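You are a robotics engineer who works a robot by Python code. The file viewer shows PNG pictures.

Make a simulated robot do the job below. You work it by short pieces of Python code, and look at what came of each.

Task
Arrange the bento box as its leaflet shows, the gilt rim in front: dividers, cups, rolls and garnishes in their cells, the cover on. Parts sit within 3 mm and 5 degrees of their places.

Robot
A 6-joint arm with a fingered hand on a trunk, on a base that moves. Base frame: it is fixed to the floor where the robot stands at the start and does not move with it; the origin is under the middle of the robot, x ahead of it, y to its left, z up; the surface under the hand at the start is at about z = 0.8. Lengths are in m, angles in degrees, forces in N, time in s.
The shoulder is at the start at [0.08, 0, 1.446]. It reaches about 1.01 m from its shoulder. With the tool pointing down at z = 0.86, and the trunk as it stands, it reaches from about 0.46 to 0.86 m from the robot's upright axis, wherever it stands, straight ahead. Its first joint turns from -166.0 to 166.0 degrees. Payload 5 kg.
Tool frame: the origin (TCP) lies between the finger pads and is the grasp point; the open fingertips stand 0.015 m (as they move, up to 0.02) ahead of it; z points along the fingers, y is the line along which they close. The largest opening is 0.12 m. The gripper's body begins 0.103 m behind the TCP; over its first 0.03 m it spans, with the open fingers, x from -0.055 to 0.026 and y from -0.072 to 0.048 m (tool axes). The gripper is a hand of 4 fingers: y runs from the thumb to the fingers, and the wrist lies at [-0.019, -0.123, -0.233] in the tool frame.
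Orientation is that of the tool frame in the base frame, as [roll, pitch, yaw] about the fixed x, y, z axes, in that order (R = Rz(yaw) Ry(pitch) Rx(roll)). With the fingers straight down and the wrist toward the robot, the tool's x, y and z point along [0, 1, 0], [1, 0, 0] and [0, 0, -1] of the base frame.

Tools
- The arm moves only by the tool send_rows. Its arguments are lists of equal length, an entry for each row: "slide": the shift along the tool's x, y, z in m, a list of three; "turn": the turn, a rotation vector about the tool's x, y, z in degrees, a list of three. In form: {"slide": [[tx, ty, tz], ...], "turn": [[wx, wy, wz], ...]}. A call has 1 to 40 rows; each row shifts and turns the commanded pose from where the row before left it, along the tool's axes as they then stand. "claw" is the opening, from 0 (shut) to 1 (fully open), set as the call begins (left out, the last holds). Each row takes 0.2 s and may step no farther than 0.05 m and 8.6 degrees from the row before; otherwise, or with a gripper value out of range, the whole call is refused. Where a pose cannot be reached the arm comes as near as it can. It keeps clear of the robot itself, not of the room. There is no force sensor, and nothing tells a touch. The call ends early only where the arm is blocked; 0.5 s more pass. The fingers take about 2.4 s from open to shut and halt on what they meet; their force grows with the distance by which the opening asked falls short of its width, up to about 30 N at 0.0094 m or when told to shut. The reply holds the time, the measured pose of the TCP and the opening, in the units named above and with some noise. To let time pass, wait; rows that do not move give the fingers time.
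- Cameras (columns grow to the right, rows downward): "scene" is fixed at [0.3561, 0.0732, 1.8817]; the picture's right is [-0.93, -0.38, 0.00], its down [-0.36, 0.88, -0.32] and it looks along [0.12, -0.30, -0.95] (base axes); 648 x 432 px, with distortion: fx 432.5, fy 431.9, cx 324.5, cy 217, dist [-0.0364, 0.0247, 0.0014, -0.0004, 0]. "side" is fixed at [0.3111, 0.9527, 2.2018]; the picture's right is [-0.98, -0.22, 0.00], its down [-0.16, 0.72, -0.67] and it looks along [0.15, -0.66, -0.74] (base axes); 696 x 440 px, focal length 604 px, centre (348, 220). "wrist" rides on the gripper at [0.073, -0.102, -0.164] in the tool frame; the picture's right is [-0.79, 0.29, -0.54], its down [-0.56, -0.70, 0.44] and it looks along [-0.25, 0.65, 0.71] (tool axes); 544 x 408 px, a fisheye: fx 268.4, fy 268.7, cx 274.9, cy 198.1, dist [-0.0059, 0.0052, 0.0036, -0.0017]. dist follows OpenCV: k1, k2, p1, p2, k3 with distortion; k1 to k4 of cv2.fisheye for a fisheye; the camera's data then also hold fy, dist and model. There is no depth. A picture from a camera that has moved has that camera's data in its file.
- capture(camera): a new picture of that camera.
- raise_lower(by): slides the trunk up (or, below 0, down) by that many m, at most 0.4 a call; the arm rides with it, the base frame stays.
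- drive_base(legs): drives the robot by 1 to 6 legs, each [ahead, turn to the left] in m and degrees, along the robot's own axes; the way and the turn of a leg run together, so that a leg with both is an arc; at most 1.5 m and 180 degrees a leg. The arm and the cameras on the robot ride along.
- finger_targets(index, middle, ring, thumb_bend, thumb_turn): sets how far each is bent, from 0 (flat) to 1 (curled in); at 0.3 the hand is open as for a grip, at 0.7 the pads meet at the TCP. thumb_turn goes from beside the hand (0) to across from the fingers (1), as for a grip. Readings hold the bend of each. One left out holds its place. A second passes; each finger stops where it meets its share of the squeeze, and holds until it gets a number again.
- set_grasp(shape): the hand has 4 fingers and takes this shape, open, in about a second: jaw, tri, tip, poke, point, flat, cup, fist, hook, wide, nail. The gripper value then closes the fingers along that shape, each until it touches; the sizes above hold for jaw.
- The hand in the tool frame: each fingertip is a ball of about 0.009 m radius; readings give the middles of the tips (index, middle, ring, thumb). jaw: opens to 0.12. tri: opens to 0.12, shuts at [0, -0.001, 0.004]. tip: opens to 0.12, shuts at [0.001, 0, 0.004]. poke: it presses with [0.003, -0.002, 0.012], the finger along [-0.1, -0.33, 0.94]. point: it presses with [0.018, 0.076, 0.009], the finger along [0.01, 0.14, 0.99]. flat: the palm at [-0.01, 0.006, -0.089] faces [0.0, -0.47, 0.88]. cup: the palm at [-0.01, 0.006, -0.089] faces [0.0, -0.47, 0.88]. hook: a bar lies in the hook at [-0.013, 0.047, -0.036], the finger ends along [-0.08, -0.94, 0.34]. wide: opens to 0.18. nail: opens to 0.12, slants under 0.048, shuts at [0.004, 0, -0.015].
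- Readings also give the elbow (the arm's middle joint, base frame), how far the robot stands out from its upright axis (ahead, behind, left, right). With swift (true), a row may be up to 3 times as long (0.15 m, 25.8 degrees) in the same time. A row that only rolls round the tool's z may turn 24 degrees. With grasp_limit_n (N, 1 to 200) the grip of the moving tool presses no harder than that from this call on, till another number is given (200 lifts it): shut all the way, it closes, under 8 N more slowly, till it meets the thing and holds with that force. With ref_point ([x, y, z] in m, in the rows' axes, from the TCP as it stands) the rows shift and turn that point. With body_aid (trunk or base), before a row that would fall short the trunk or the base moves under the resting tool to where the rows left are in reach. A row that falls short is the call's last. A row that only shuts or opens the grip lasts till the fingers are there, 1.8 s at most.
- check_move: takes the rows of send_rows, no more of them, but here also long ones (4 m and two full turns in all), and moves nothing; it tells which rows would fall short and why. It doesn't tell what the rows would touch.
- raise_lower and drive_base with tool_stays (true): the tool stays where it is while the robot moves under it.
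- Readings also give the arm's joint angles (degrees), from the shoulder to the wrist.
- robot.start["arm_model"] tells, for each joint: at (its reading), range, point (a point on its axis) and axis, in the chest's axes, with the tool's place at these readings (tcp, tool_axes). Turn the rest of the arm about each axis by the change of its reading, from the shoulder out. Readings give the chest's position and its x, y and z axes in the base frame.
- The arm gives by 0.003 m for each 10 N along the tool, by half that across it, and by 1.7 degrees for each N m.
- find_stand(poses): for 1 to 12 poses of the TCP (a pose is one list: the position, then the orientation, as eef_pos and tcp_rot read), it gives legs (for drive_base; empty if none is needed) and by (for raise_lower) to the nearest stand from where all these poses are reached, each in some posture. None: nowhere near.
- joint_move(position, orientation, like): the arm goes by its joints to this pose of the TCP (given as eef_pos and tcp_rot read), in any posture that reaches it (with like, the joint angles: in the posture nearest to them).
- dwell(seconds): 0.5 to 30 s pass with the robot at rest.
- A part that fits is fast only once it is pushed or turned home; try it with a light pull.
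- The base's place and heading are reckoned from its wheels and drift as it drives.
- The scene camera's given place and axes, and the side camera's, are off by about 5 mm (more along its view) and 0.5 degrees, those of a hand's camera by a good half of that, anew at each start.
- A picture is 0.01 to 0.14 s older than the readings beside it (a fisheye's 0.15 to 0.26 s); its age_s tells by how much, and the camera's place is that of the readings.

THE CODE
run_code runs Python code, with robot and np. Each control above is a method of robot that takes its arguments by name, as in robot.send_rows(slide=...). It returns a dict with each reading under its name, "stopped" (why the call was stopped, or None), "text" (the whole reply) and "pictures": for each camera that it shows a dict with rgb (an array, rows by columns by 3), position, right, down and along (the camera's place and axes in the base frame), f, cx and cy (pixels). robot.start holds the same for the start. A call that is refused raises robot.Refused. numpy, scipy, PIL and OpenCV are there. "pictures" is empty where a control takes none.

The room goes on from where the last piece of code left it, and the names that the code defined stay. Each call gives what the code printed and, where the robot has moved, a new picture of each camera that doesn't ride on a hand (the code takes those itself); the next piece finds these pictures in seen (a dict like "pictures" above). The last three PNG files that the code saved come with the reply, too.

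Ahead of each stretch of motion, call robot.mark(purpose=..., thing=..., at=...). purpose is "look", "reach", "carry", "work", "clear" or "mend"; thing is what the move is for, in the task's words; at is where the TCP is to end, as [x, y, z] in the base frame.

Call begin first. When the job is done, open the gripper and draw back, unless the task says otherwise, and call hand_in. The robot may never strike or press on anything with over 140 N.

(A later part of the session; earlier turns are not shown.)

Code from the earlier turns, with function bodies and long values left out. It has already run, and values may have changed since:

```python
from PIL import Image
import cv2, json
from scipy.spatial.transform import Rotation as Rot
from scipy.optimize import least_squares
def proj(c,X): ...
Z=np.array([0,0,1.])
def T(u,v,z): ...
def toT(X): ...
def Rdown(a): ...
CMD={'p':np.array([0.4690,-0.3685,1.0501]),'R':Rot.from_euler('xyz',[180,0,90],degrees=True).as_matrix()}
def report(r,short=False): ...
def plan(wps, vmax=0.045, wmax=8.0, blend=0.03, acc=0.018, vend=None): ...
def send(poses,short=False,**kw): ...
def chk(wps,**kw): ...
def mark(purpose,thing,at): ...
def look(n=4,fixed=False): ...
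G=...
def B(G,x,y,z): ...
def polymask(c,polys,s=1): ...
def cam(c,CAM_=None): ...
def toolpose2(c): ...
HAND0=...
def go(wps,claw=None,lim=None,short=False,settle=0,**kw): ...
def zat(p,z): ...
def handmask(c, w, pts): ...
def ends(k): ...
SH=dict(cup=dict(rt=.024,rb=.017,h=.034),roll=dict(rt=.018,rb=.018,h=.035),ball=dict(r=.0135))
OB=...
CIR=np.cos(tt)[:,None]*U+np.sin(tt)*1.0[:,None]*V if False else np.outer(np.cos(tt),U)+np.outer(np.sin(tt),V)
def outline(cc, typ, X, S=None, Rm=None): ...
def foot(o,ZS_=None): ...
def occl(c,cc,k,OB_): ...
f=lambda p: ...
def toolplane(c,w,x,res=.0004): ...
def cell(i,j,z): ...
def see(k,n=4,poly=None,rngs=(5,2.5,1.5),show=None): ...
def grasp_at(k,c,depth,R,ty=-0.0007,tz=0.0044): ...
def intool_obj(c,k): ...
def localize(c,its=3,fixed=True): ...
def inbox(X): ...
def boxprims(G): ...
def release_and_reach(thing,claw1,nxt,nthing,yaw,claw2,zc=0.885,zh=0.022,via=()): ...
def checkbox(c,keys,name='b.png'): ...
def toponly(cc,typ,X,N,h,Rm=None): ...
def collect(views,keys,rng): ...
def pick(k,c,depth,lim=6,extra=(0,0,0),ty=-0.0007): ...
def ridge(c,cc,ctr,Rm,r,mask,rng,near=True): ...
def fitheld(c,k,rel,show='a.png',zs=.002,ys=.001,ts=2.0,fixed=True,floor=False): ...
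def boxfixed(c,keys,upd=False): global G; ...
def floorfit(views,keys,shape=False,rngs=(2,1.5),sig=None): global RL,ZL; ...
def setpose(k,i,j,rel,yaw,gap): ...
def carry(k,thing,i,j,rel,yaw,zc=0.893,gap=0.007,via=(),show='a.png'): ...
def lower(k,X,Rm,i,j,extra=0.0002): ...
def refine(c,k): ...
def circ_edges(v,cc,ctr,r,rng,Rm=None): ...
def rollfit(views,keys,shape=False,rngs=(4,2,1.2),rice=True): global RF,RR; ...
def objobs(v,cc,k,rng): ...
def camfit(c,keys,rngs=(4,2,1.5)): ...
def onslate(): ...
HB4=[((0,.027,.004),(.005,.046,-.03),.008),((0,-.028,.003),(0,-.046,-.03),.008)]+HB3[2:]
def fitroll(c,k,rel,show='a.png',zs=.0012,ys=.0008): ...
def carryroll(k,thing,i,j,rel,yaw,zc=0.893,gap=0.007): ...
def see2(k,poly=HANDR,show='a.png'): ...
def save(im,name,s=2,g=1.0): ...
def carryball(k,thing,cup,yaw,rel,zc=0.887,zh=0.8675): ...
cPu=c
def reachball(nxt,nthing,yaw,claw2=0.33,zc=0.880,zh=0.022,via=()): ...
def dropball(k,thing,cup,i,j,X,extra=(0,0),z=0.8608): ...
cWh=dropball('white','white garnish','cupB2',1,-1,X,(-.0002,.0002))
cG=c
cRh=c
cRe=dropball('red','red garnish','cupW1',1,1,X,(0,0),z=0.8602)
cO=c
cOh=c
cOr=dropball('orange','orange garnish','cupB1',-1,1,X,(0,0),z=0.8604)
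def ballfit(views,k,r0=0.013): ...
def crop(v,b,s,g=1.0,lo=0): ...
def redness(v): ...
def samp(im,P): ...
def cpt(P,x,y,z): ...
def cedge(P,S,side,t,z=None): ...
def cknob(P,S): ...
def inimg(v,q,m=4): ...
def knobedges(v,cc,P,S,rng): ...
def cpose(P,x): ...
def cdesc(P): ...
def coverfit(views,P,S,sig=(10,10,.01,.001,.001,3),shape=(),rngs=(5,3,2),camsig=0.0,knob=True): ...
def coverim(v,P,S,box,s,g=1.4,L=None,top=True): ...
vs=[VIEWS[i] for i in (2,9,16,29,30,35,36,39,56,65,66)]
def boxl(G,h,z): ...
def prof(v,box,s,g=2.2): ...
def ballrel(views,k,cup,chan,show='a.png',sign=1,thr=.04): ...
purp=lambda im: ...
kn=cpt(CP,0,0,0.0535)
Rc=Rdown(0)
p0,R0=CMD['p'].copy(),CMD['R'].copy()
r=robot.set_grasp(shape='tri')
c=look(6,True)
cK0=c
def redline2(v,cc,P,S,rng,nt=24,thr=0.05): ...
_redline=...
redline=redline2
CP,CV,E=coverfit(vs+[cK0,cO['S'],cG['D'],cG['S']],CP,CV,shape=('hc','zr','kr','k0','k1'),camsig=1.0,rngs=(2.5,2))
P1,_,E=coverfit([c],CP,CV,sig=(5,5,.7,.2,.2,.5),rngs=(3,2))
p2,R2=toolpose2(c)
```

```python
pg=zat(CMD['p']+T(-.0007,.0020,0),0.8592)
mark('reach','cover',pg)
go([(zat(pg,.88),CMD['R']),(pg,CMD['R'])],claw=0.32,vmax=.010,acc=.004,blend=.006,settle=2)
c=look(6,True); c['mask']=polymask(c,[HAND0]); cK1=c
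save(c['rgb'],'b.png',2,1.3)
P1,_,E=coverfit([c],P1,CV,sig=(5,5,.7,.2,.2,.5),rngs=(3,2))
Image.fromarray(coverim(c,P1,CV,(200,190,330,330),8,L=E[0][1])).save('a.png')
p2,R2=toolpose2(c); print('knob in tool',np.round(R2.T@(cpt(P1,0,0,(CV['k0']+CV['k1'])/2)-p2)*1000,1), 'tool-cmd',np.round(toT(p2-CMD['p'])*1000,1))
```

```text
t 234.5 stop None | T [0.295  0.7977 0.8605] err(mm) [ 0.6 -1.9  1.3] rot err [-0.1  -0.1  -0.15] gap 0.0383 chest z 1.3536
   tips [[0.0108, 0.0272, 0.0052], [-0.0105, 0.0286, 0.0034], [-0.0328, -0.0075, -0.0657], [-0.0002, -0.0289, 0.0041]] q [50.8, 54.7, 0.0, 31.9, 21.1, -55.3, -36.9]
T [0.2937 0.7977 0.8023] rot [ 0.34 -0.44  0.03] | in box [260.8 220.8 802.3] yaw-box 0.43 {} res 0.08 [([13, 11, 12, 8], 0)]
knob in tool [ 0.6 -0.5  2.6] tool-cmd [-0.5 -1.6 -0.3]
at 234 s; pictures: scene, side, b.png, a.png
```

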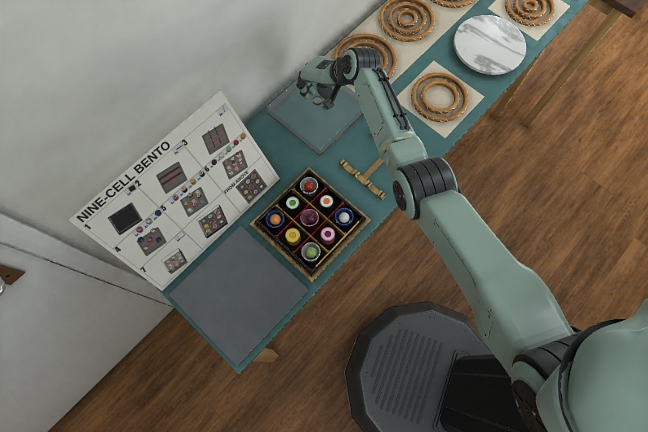

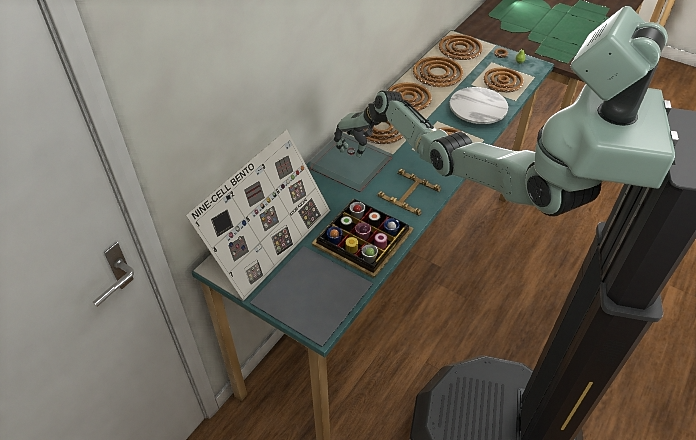

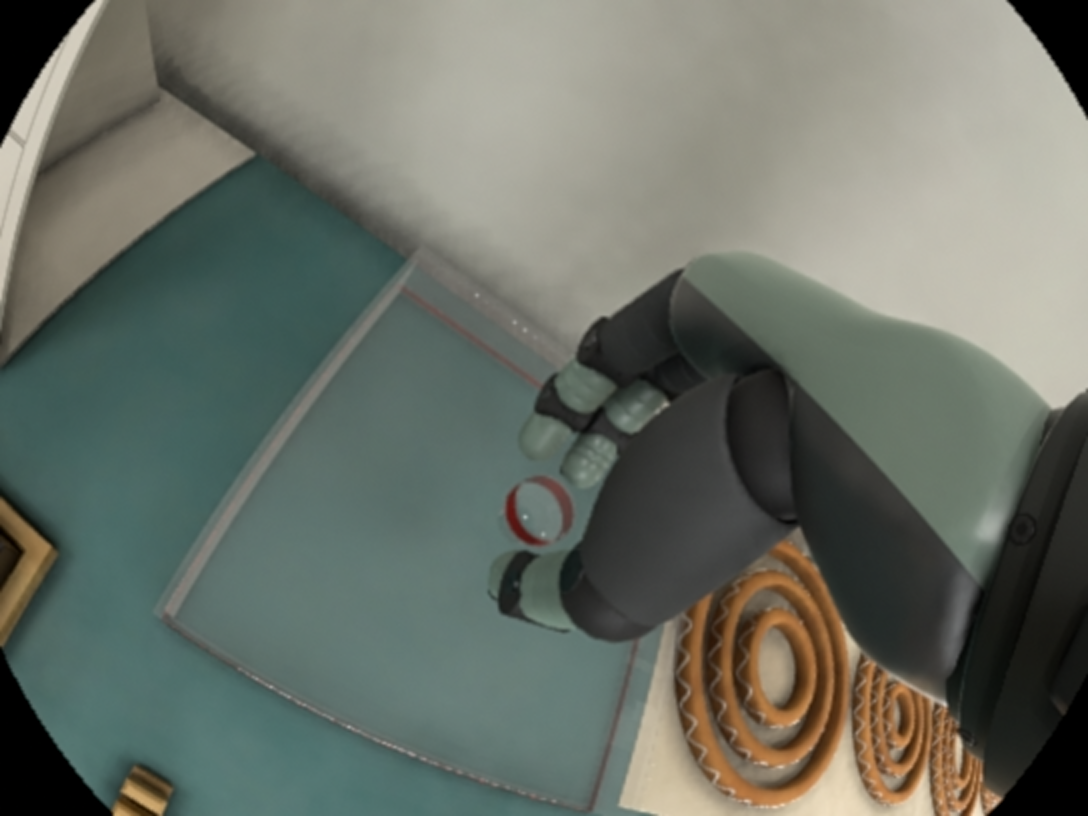

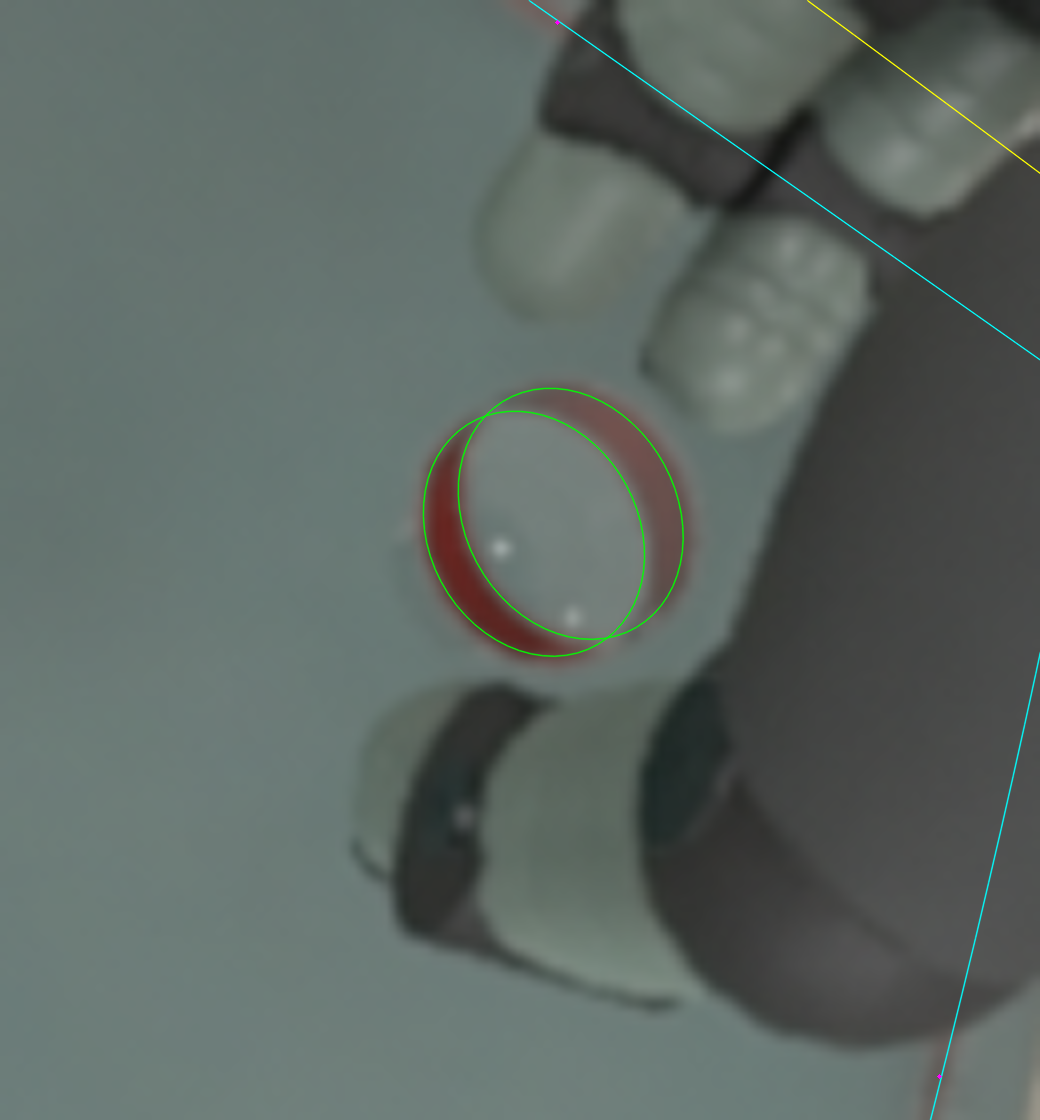

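```python
r=send([(CMD['p'],CMD['R'])],False,claw=0.0,grasp_limit_n=12)
HANDK=[(544,190),(520,200),(470,163),(365,122),(340,130),(298,156),(280,180),(264,195),(255,220),(262,240),(285,243),(292,262),(275,266),(250,266),(243,285),(258,305),(300,322),(320,322),(398,268),(420,310),(470,352),(500,408),(544,408)]
c=look(4,True); c['mask']=polymask(c,[HANDK]); cK2=c
P2,_,E=coverfit([c],P1,CV,sig=(5,5,.7,.2,.2,1.5),rngs=(3,2))
Image.fromarray(coverim(c,P2,CV,(200,190,330,330),8,L=E[0][1])).save('a.png')
ft=np.array(r['fingertips']); 
if 0.030<ft[0,1]-ft[3,1]<0.042:
    mark('carry','cover',B(G,0,0,0.885))
    go([(CMD['p']+Z*.022,CMD['R'])],vmax=.008,acc=.003,settle=2)
    c=look(6,True); c['mask']=polymask(c,[HANDK]); cK3=c
    P3,_,E=coverfit([c],cpose(P2,[0,0,21,0,0,0]),CV,sig=(5,5,2,2,2,2),rngs=(5,3,2))
    Image.fromarray(coverim(c,P3,CV,(60,100,400,408),4,L=E[0][1])).save('b.png')
```

```text
t 236.0 stop None | T [0.295  0.7978 0.8606] err(mm) [ 0.5 -1.8  1.4] rot err [-0.1  -0.1  -0.15] gap 0.0189 chest z 1.3536
   tips [[0.0119, 0.0162, 0.004], [-0.011, 0.0156, 0.0047], [-0.0326, -0.0076, -0.0648], [0.0001, -0.0235, 0.0039]] q [50.8, 54.7, 0.0, 31.8, 21.1, -55.3, -36.9]
T [0.2938 0.7974 0.8023] rot [ 0.14 -0.29  0.1 ] | in box [260.9 220.5 802.3] yaw-box 0.50 {} res 0.09 [([20, 11, 11, 7], 11)]
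t 237.7 stop None | T [0.295  0.7973 0.8812] err(mm) [ 0.5 -2.2  0. ] rot err [-0.2  -0.1  -0.15] gap 0.0154 chest z 1.3536
   tips [[0.0114, 0.0156, 0.0058], [-0.0115, 0.0143, 0.0035], [-0.0332, -0.0054, -0.0773], [-0.0007, -0.02, 0.0031]] q [50.8, 53.7, 0.0, 37.6, 20.0, -59.8, -34.8]
T [0.295  0.796  0.8232] rot [-2.23 -0.13  2.71] | in box [262.1 219.  823.2] yaw-box 3.11 {} res 0.07 [([14, 6, 12, 21], 9)]
at 238 s; pictures: scene, side, a.png, b.png
```

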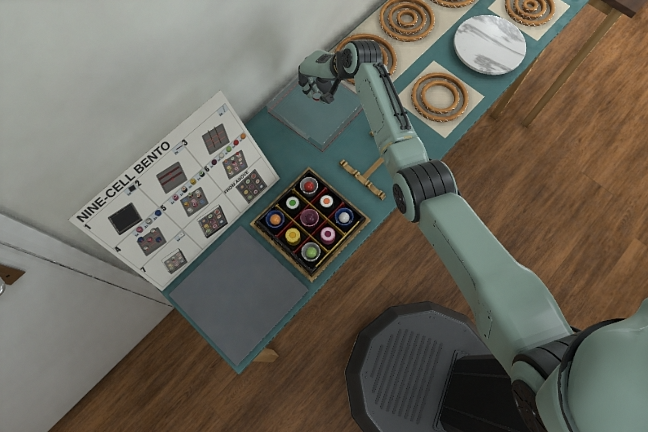

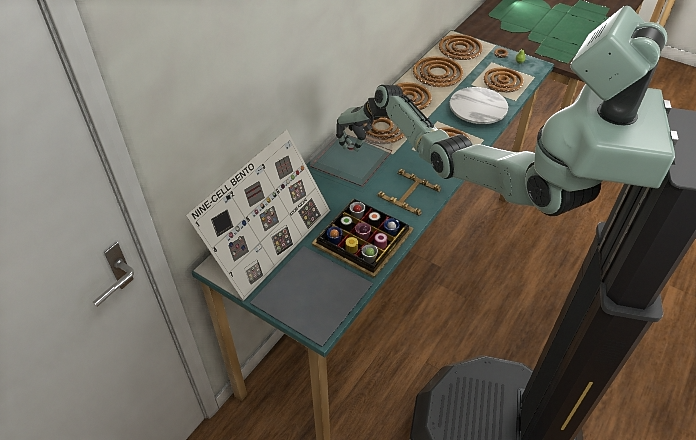

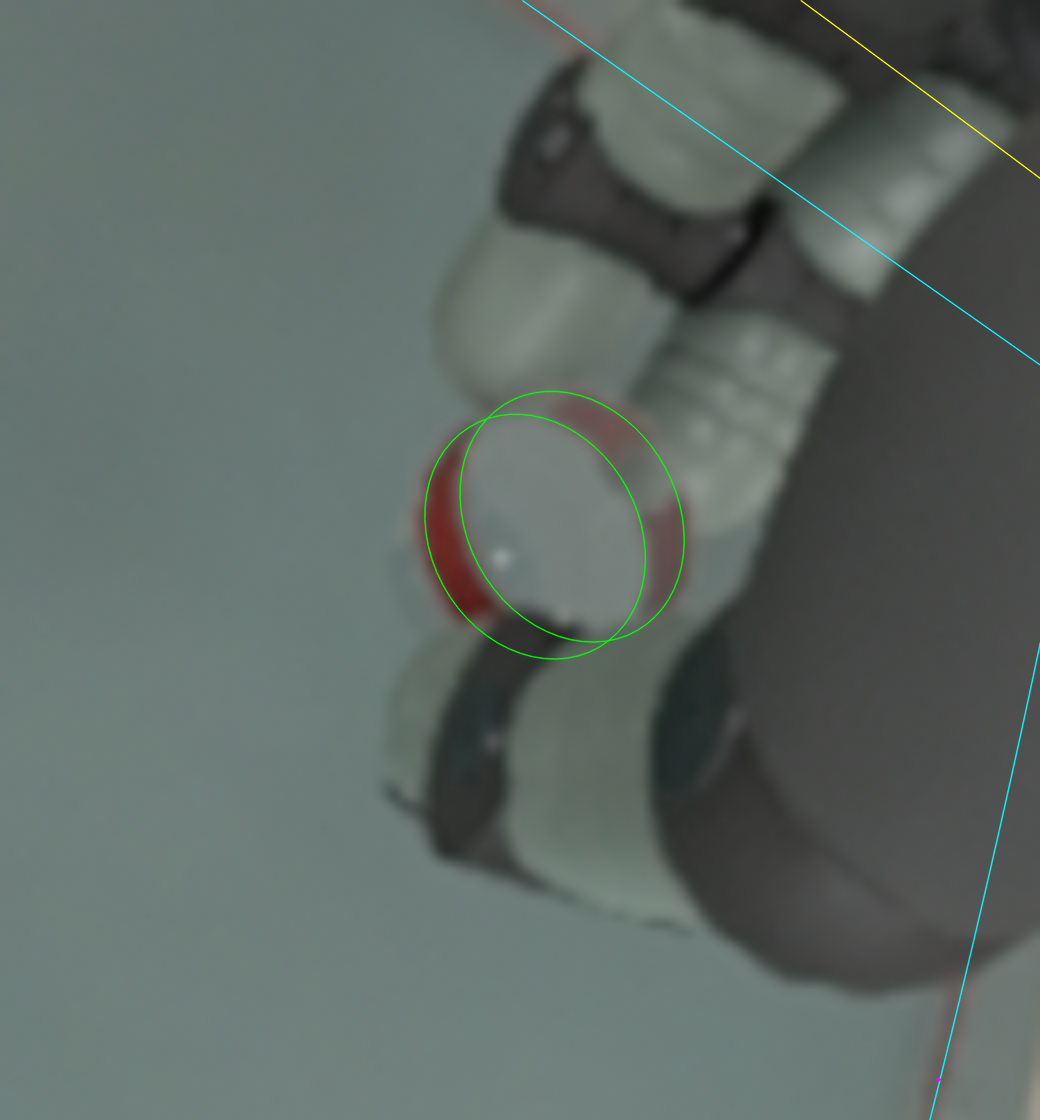

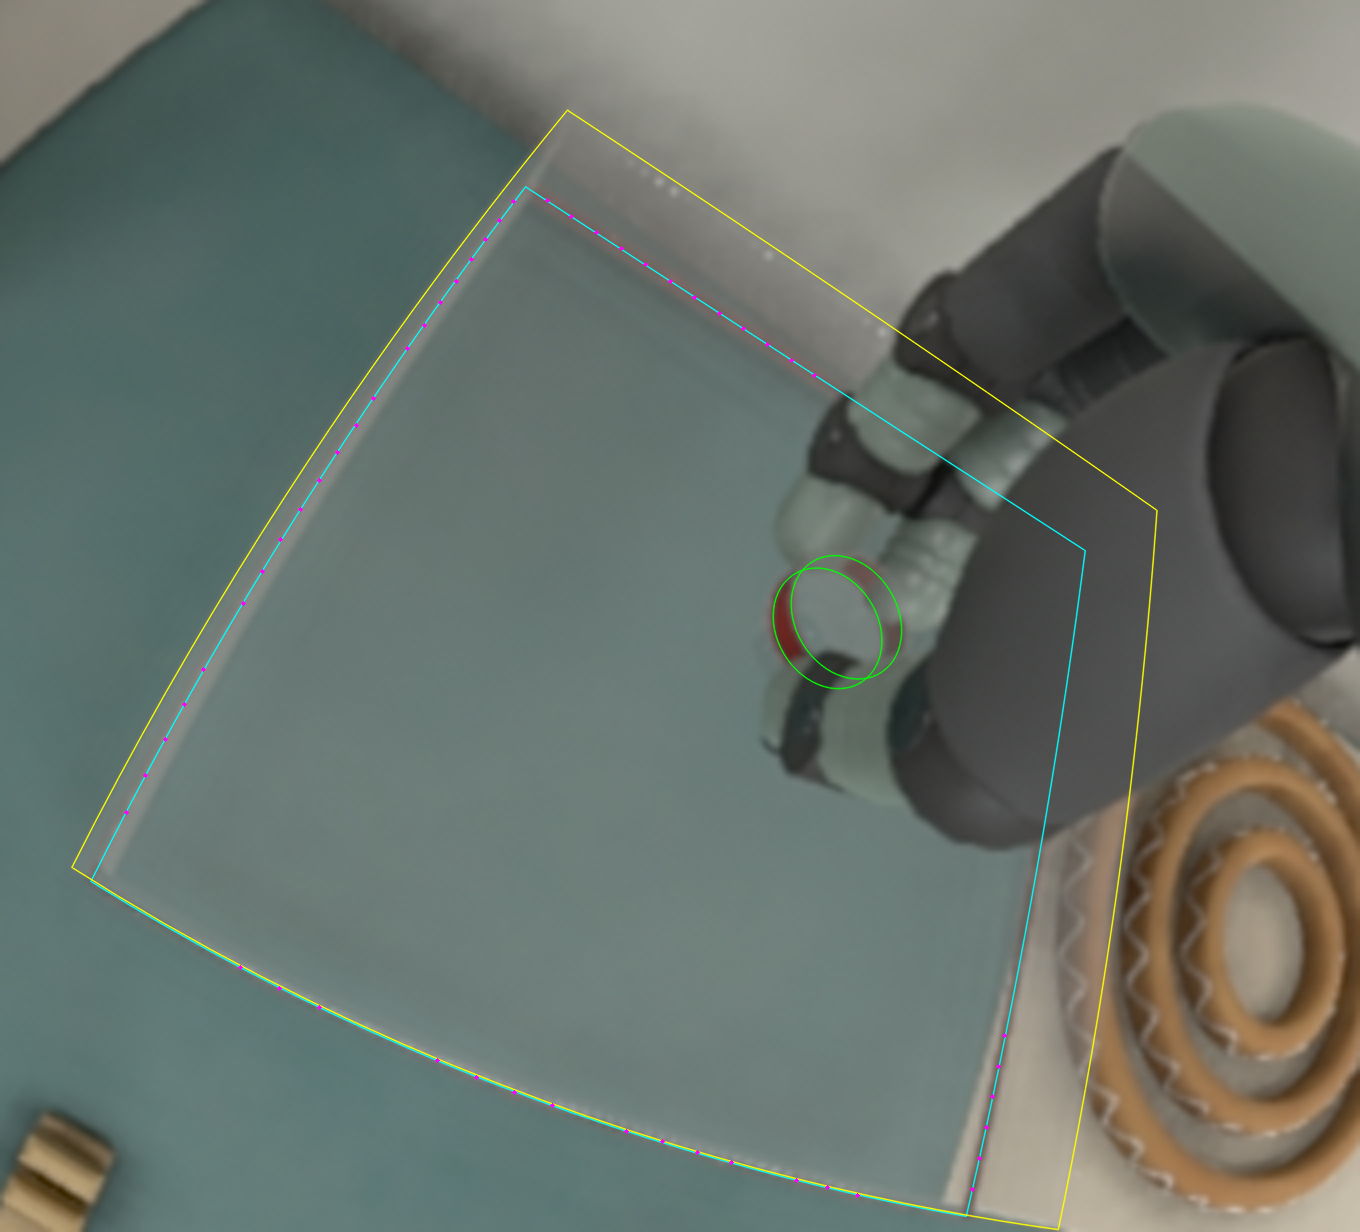

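```python
bias=Rot.from_rotvec(T(.12,-.18,.03),degrees=True).as_matrix()
p2,R2=toolpose2(cK3); Rcov=bias.T@P3['R']; kn3=cpt(P3,0,0,.054); pcov=kn3-Rcov@Z*.054-Z*.0004
REL=dict(p=R2.T@(pcov-p2),R=R2.T@Rcov); print(np.round(REL['p']*1000,1), 'tool rot vs cmd',np.round(toT(Rot.from_matrix(R2@CMD['R'].T).as_rotvec(degrees=True)),2))
Rt=Rot.from_rotvec(Z*G['bth'],degrees=True).as_matrix()@REL['R'].T
tool_for=lambda X: X-Rt@REL['p']
zE=0.869
wps=[(tool_for(T(.295,.785,zE)),Rot.from_rotvec(.5*Rot.from_matrix(Rt@CMD['R'].T).as_rotvec()).as_matrix()@CMD['R']),(tool_for(T(.215,.60,zE)),Rt),(tool_for(B(G,0,0,zE)),Rt),(tool_for(B(G,0,0,0.841)),Rt)]
ps=plan(wps,vmax=.035,acc=.007,blend=.04); print(len(ps))
for p,R in ps:
    P=dict(p=p+R@REL['p'],R=R@REL['R']); t=np.linspace(-1,1,21); pts=np.array([toT(x) for k in range(4) for z in (0,.033) for x in cedge(P,CV,k,t,z)])
    m=pts[:,0]<0.085; cl=(0.726+0.575*(pts[m,2]-.803)-pts[m,1]).min() if m.any() else np.nan
    print(np.round(toT(P['p']),4),'lowest',round(pts[:,2].min(),4),'leaflet',round(cl,3),'vmax',round(pts[:,1].max(),3))
chk(wps)
```

```text
[ 0.1 -2.  57.9] tool rot vs cmd [-0.24 -0.06 -0.17]
18
[0.2945 0.7962 0.8277] lowest 0.8239 leaflet nan vmax 0.904
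[0.2946 0.793  0.8385] lowest 0.8351 leaflet nan vmax 0.9
[0.294  0.7864 0.8548] lowest 0.8523 leaflet nan vmax 0.892
[0.2873 0.767  0.8668] lowest 0.8649 leaflet nan vmax 0.871
[0.2752 0.7385 0.869 ] lowest 0.8675 leaflet nan vmax 0.842
[0.262  0.7082 0.869 ] lowest 0.8678 leaflet nan vmax 0.811
[0.2488 0.6778 0.869 ] lowest 0.8682 leaflet nan vmax 0.78
[0.2356 0.6474 0.869 ] lowest 0.8685 leaflet nan vmax 0.749
[0.2199 0.6184 0.869 ] lowest 0.8688 leaflet nan vmax 0.72
[0.1931 0.5996 0.869 ] lowest 0.869 leaflet nan vmax 0.702
[0.1604 0.5937 0.869 ] lowest 0.869 leaflet 0.068 vmax 0.696
[0.1274 0.5899 0.869 ] lowest 0.869 leaflet 0.072 vmax 0.692
[0.0943 0.586  0.869 ] lowest 0.869 leaflet 0.076 vmax 0.688
[0.0646 0.5826 0.8689] lowest 0.8689 leaflet 0.079 vmax 0.685
[0.0418 0.58   0.8656] lowest 0.8656 leaflet 0.08 vmax 0.682
[0.0314 0.5788 0.8543] lowest 0.8543 leaflet 0.074 vmax 0.681
[0.0314 0.5788 0.8443] lowest 0.8443 leaflet 0.069 vmax 0.681
[0.0314 0.5788 0.841 ] lowest 0.841 leaflet 0.067 vmax 0.681
13 every row is in reach
fingertips at the last pose, as now bent (base frame): [[0.546, -0.234, 0.895], [0.536, -0.255, 0.896], [0.507, -0.264, 0.977], [0.509, -0.23, 0.896]]
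at 238 s; pictures: scene, side
```

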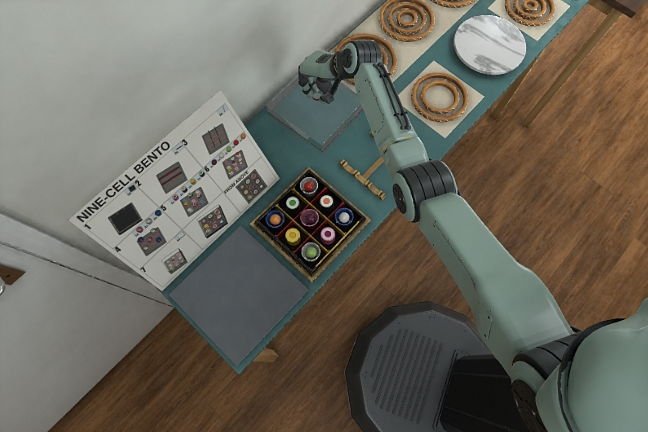

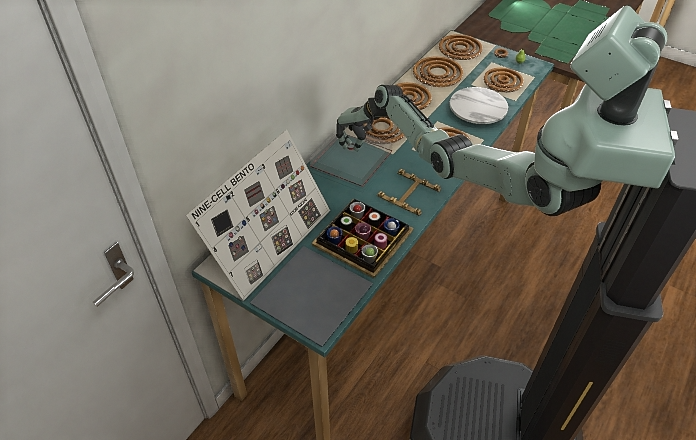

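```python
wps[-1]=(tool_for(B(G,0,0,0.843)),Rt)
mark('carry','cover',tool_for(B(G,0,0,0.827)))
go(wps,vmax=.035,acc=.006,blend=.04,settle=3)
c=look(8,True); c['mask']=polymask(c,[HANDK]); cK4=c
G0=dict(G); localize(c)
p2,R2=toolpose2(c); Pp=dict(p=p2+R2@REL['p'],R=R2@REL['R']); print('pred',cdesc(Pp))
save(c['rgb'],'a.png',2.5,1.3)
Image.fromarray(coverim(c,Pp,CV,(60,100,400,408),4)).save('b.png')
```

```text
t 242.2 stop None | T [0.0319 0.5782 0.9018] err(mm) [ 0.5 -0.4  0.8] rot err [-0.01 -0.05 -0.1 ] gap 0.0151 chest z 1.3536
   tips [[0.0114, 0.0156, 0.0058], [-0.0117, 0.0146, 0.0046], [-0.0332, -0.0054, -0.0773], [-0.0007, -0.02, 0.0031]] q [32.1, 6.3, 0.0, 120.9, 4.8, -88.3, -6.2]
box [0.0317, 0.5783, -0.4677] cam [-1.8 -1.1  1.3 -0.1  0.2 -1.4] rms 0.8 48
pred T [0.0324 0.5769 0.8421] rot [-0.04 -0.17 -0.55] | in box [  0.7  -1.4 842.1] yaw-box -0.08
at 242 s; pictures: scene, side, a.png, b.png
```

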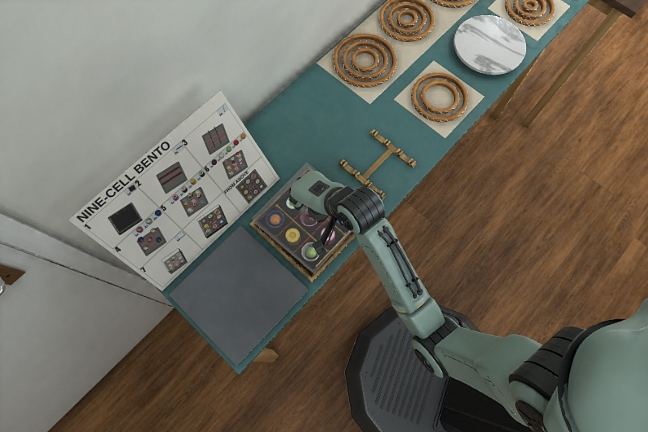

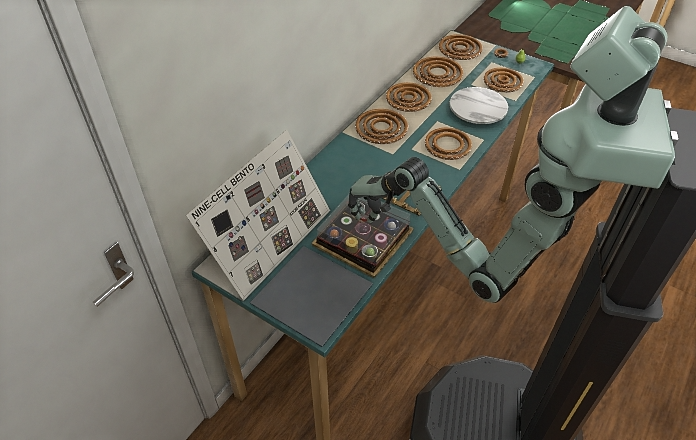

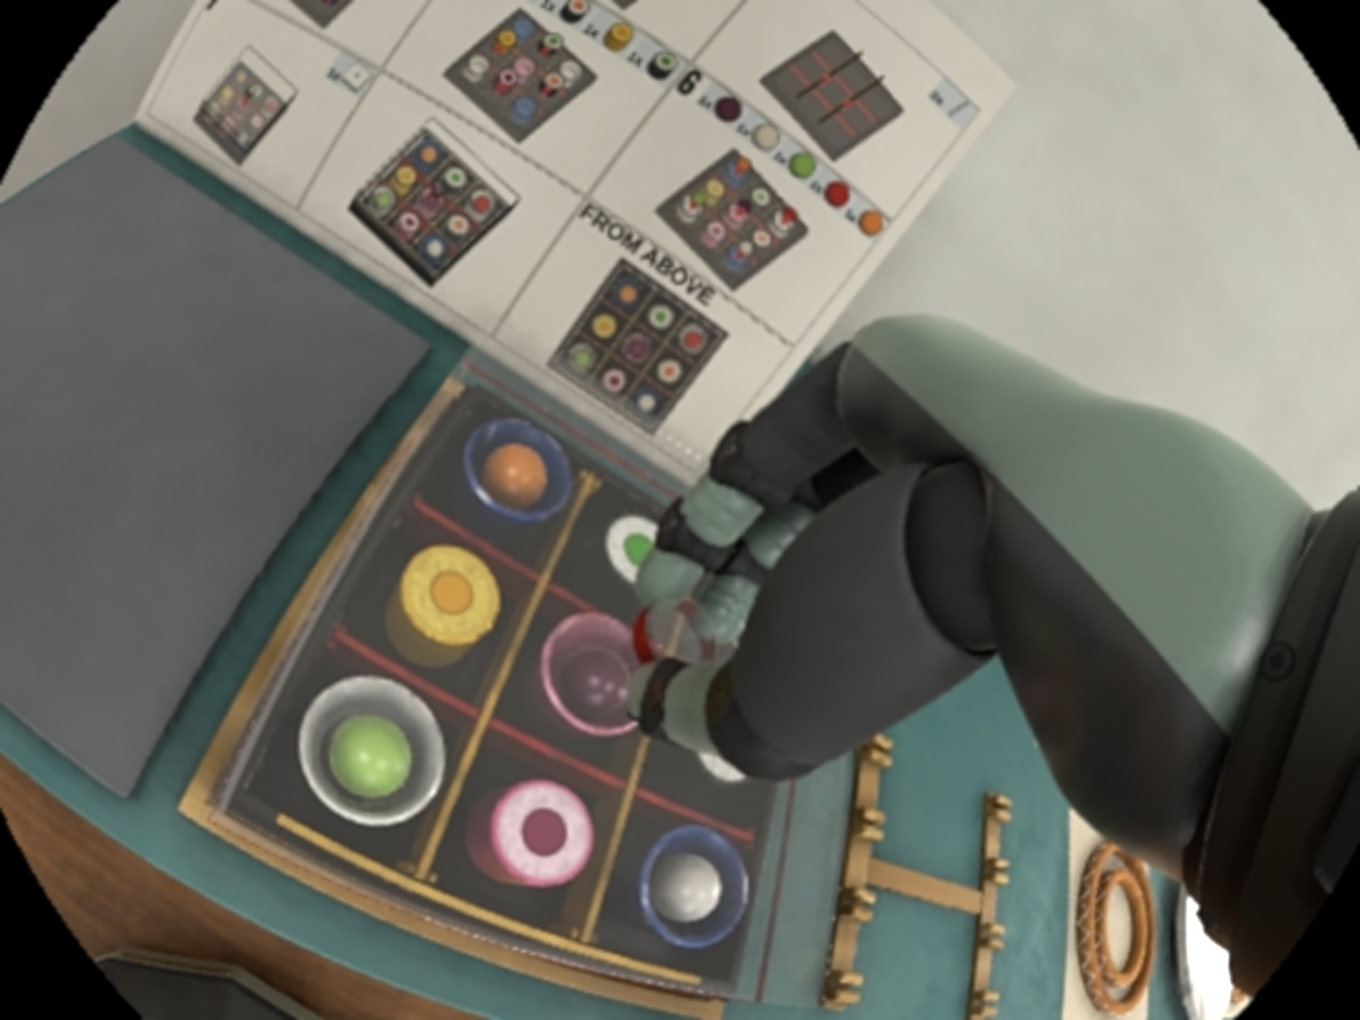

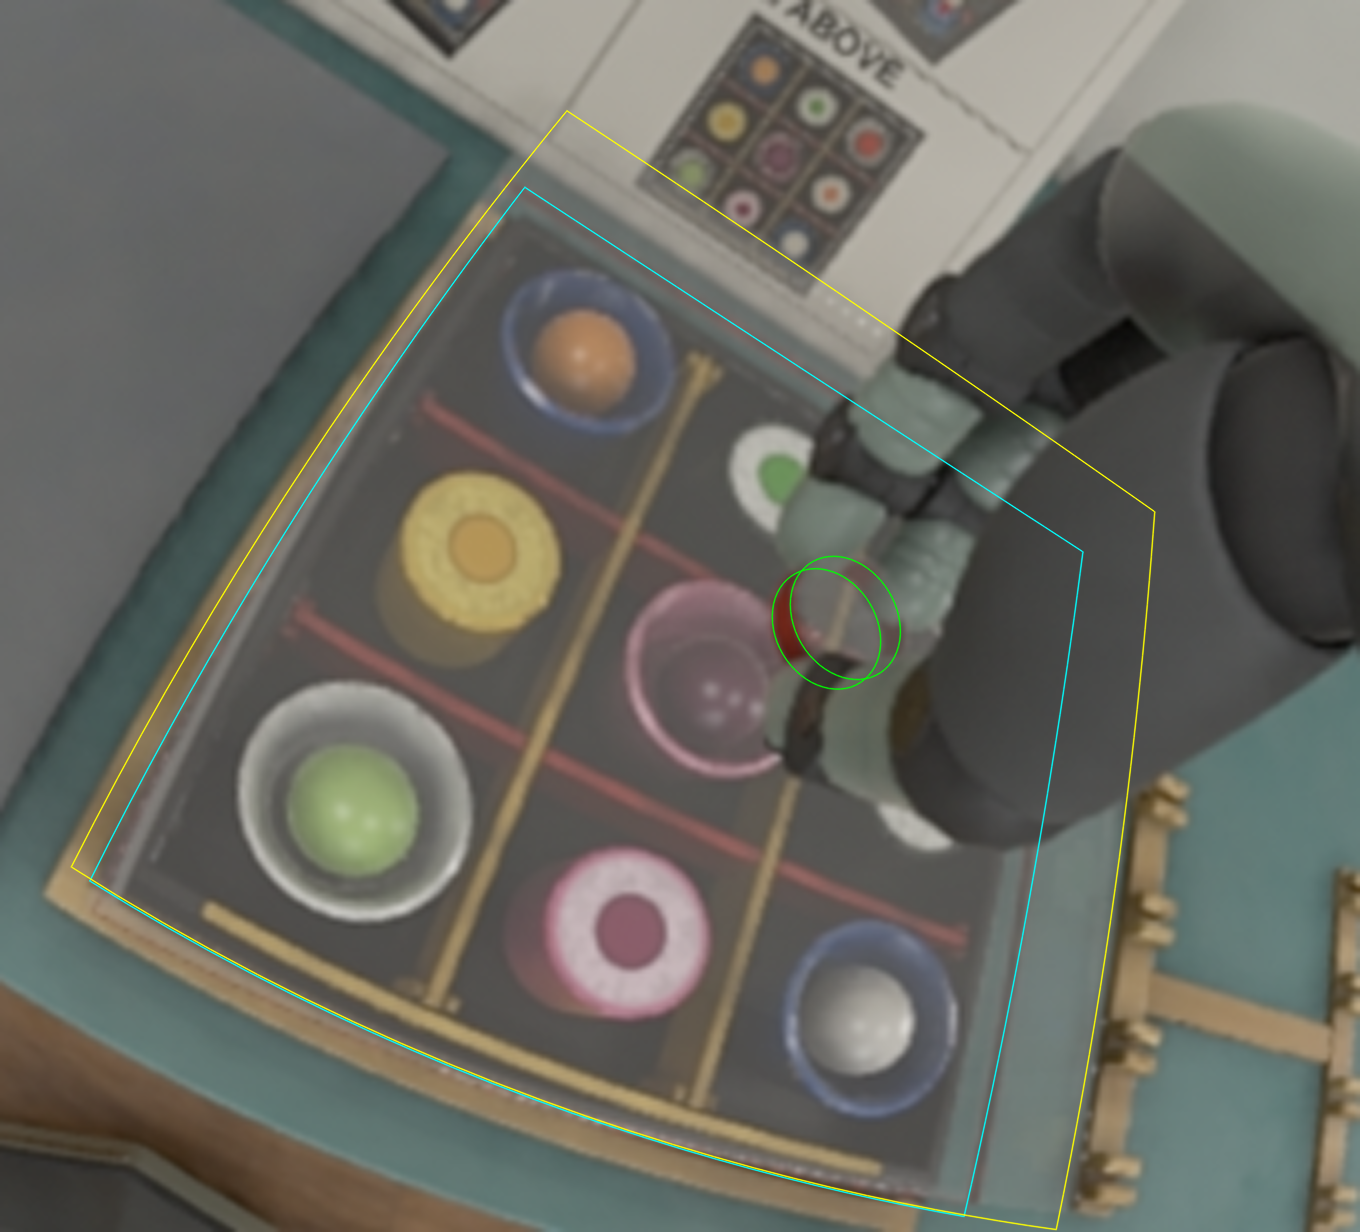

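```python
P4,_,E=coverfit([c],cpose(Pp,[0,-1.5,0,-.5,0,2.5]),CV,sig=(5,5,1.5,2,2,2),rngs=(3,2,1.5))
Image.fromarray(coverim(c,P4,CV,(60,100,400,408),4,L=E[0][1])).save('a.png')
ims=[]
for v in (c['S'],c['D']):
    v['mask']=handmask(v,c,HB4); q=np.round(proj(cam(v),B(G,0,0,.845))).astype(int); w=66 if v is c['S'] else 55; b=(q[0]-w,q[1]-w,q[0]+w,q[1]+w); s_=660//(2*w)
    ims.append(np.vstack([crop(v,b,s_,1.6),coverim(v,P4,CV,b,s_,g=1.3)]))
Image.fromarray(np.hstack(ims)).save('b.png')
Image.fromarray(crop(c,(60,100,400,408),4,2.2,30)).save('c.png')
```

```text
T [0.0301 0.5754 0.8442] rot [-0.79  1.43  1.48] | in box [ -1.6  -3.  844.2] yaw-box 1.94 {} res 0.07 [([6, 10, 12, 0], 9)]
at 242 s; pictures: a.png, b.png, c.png
```

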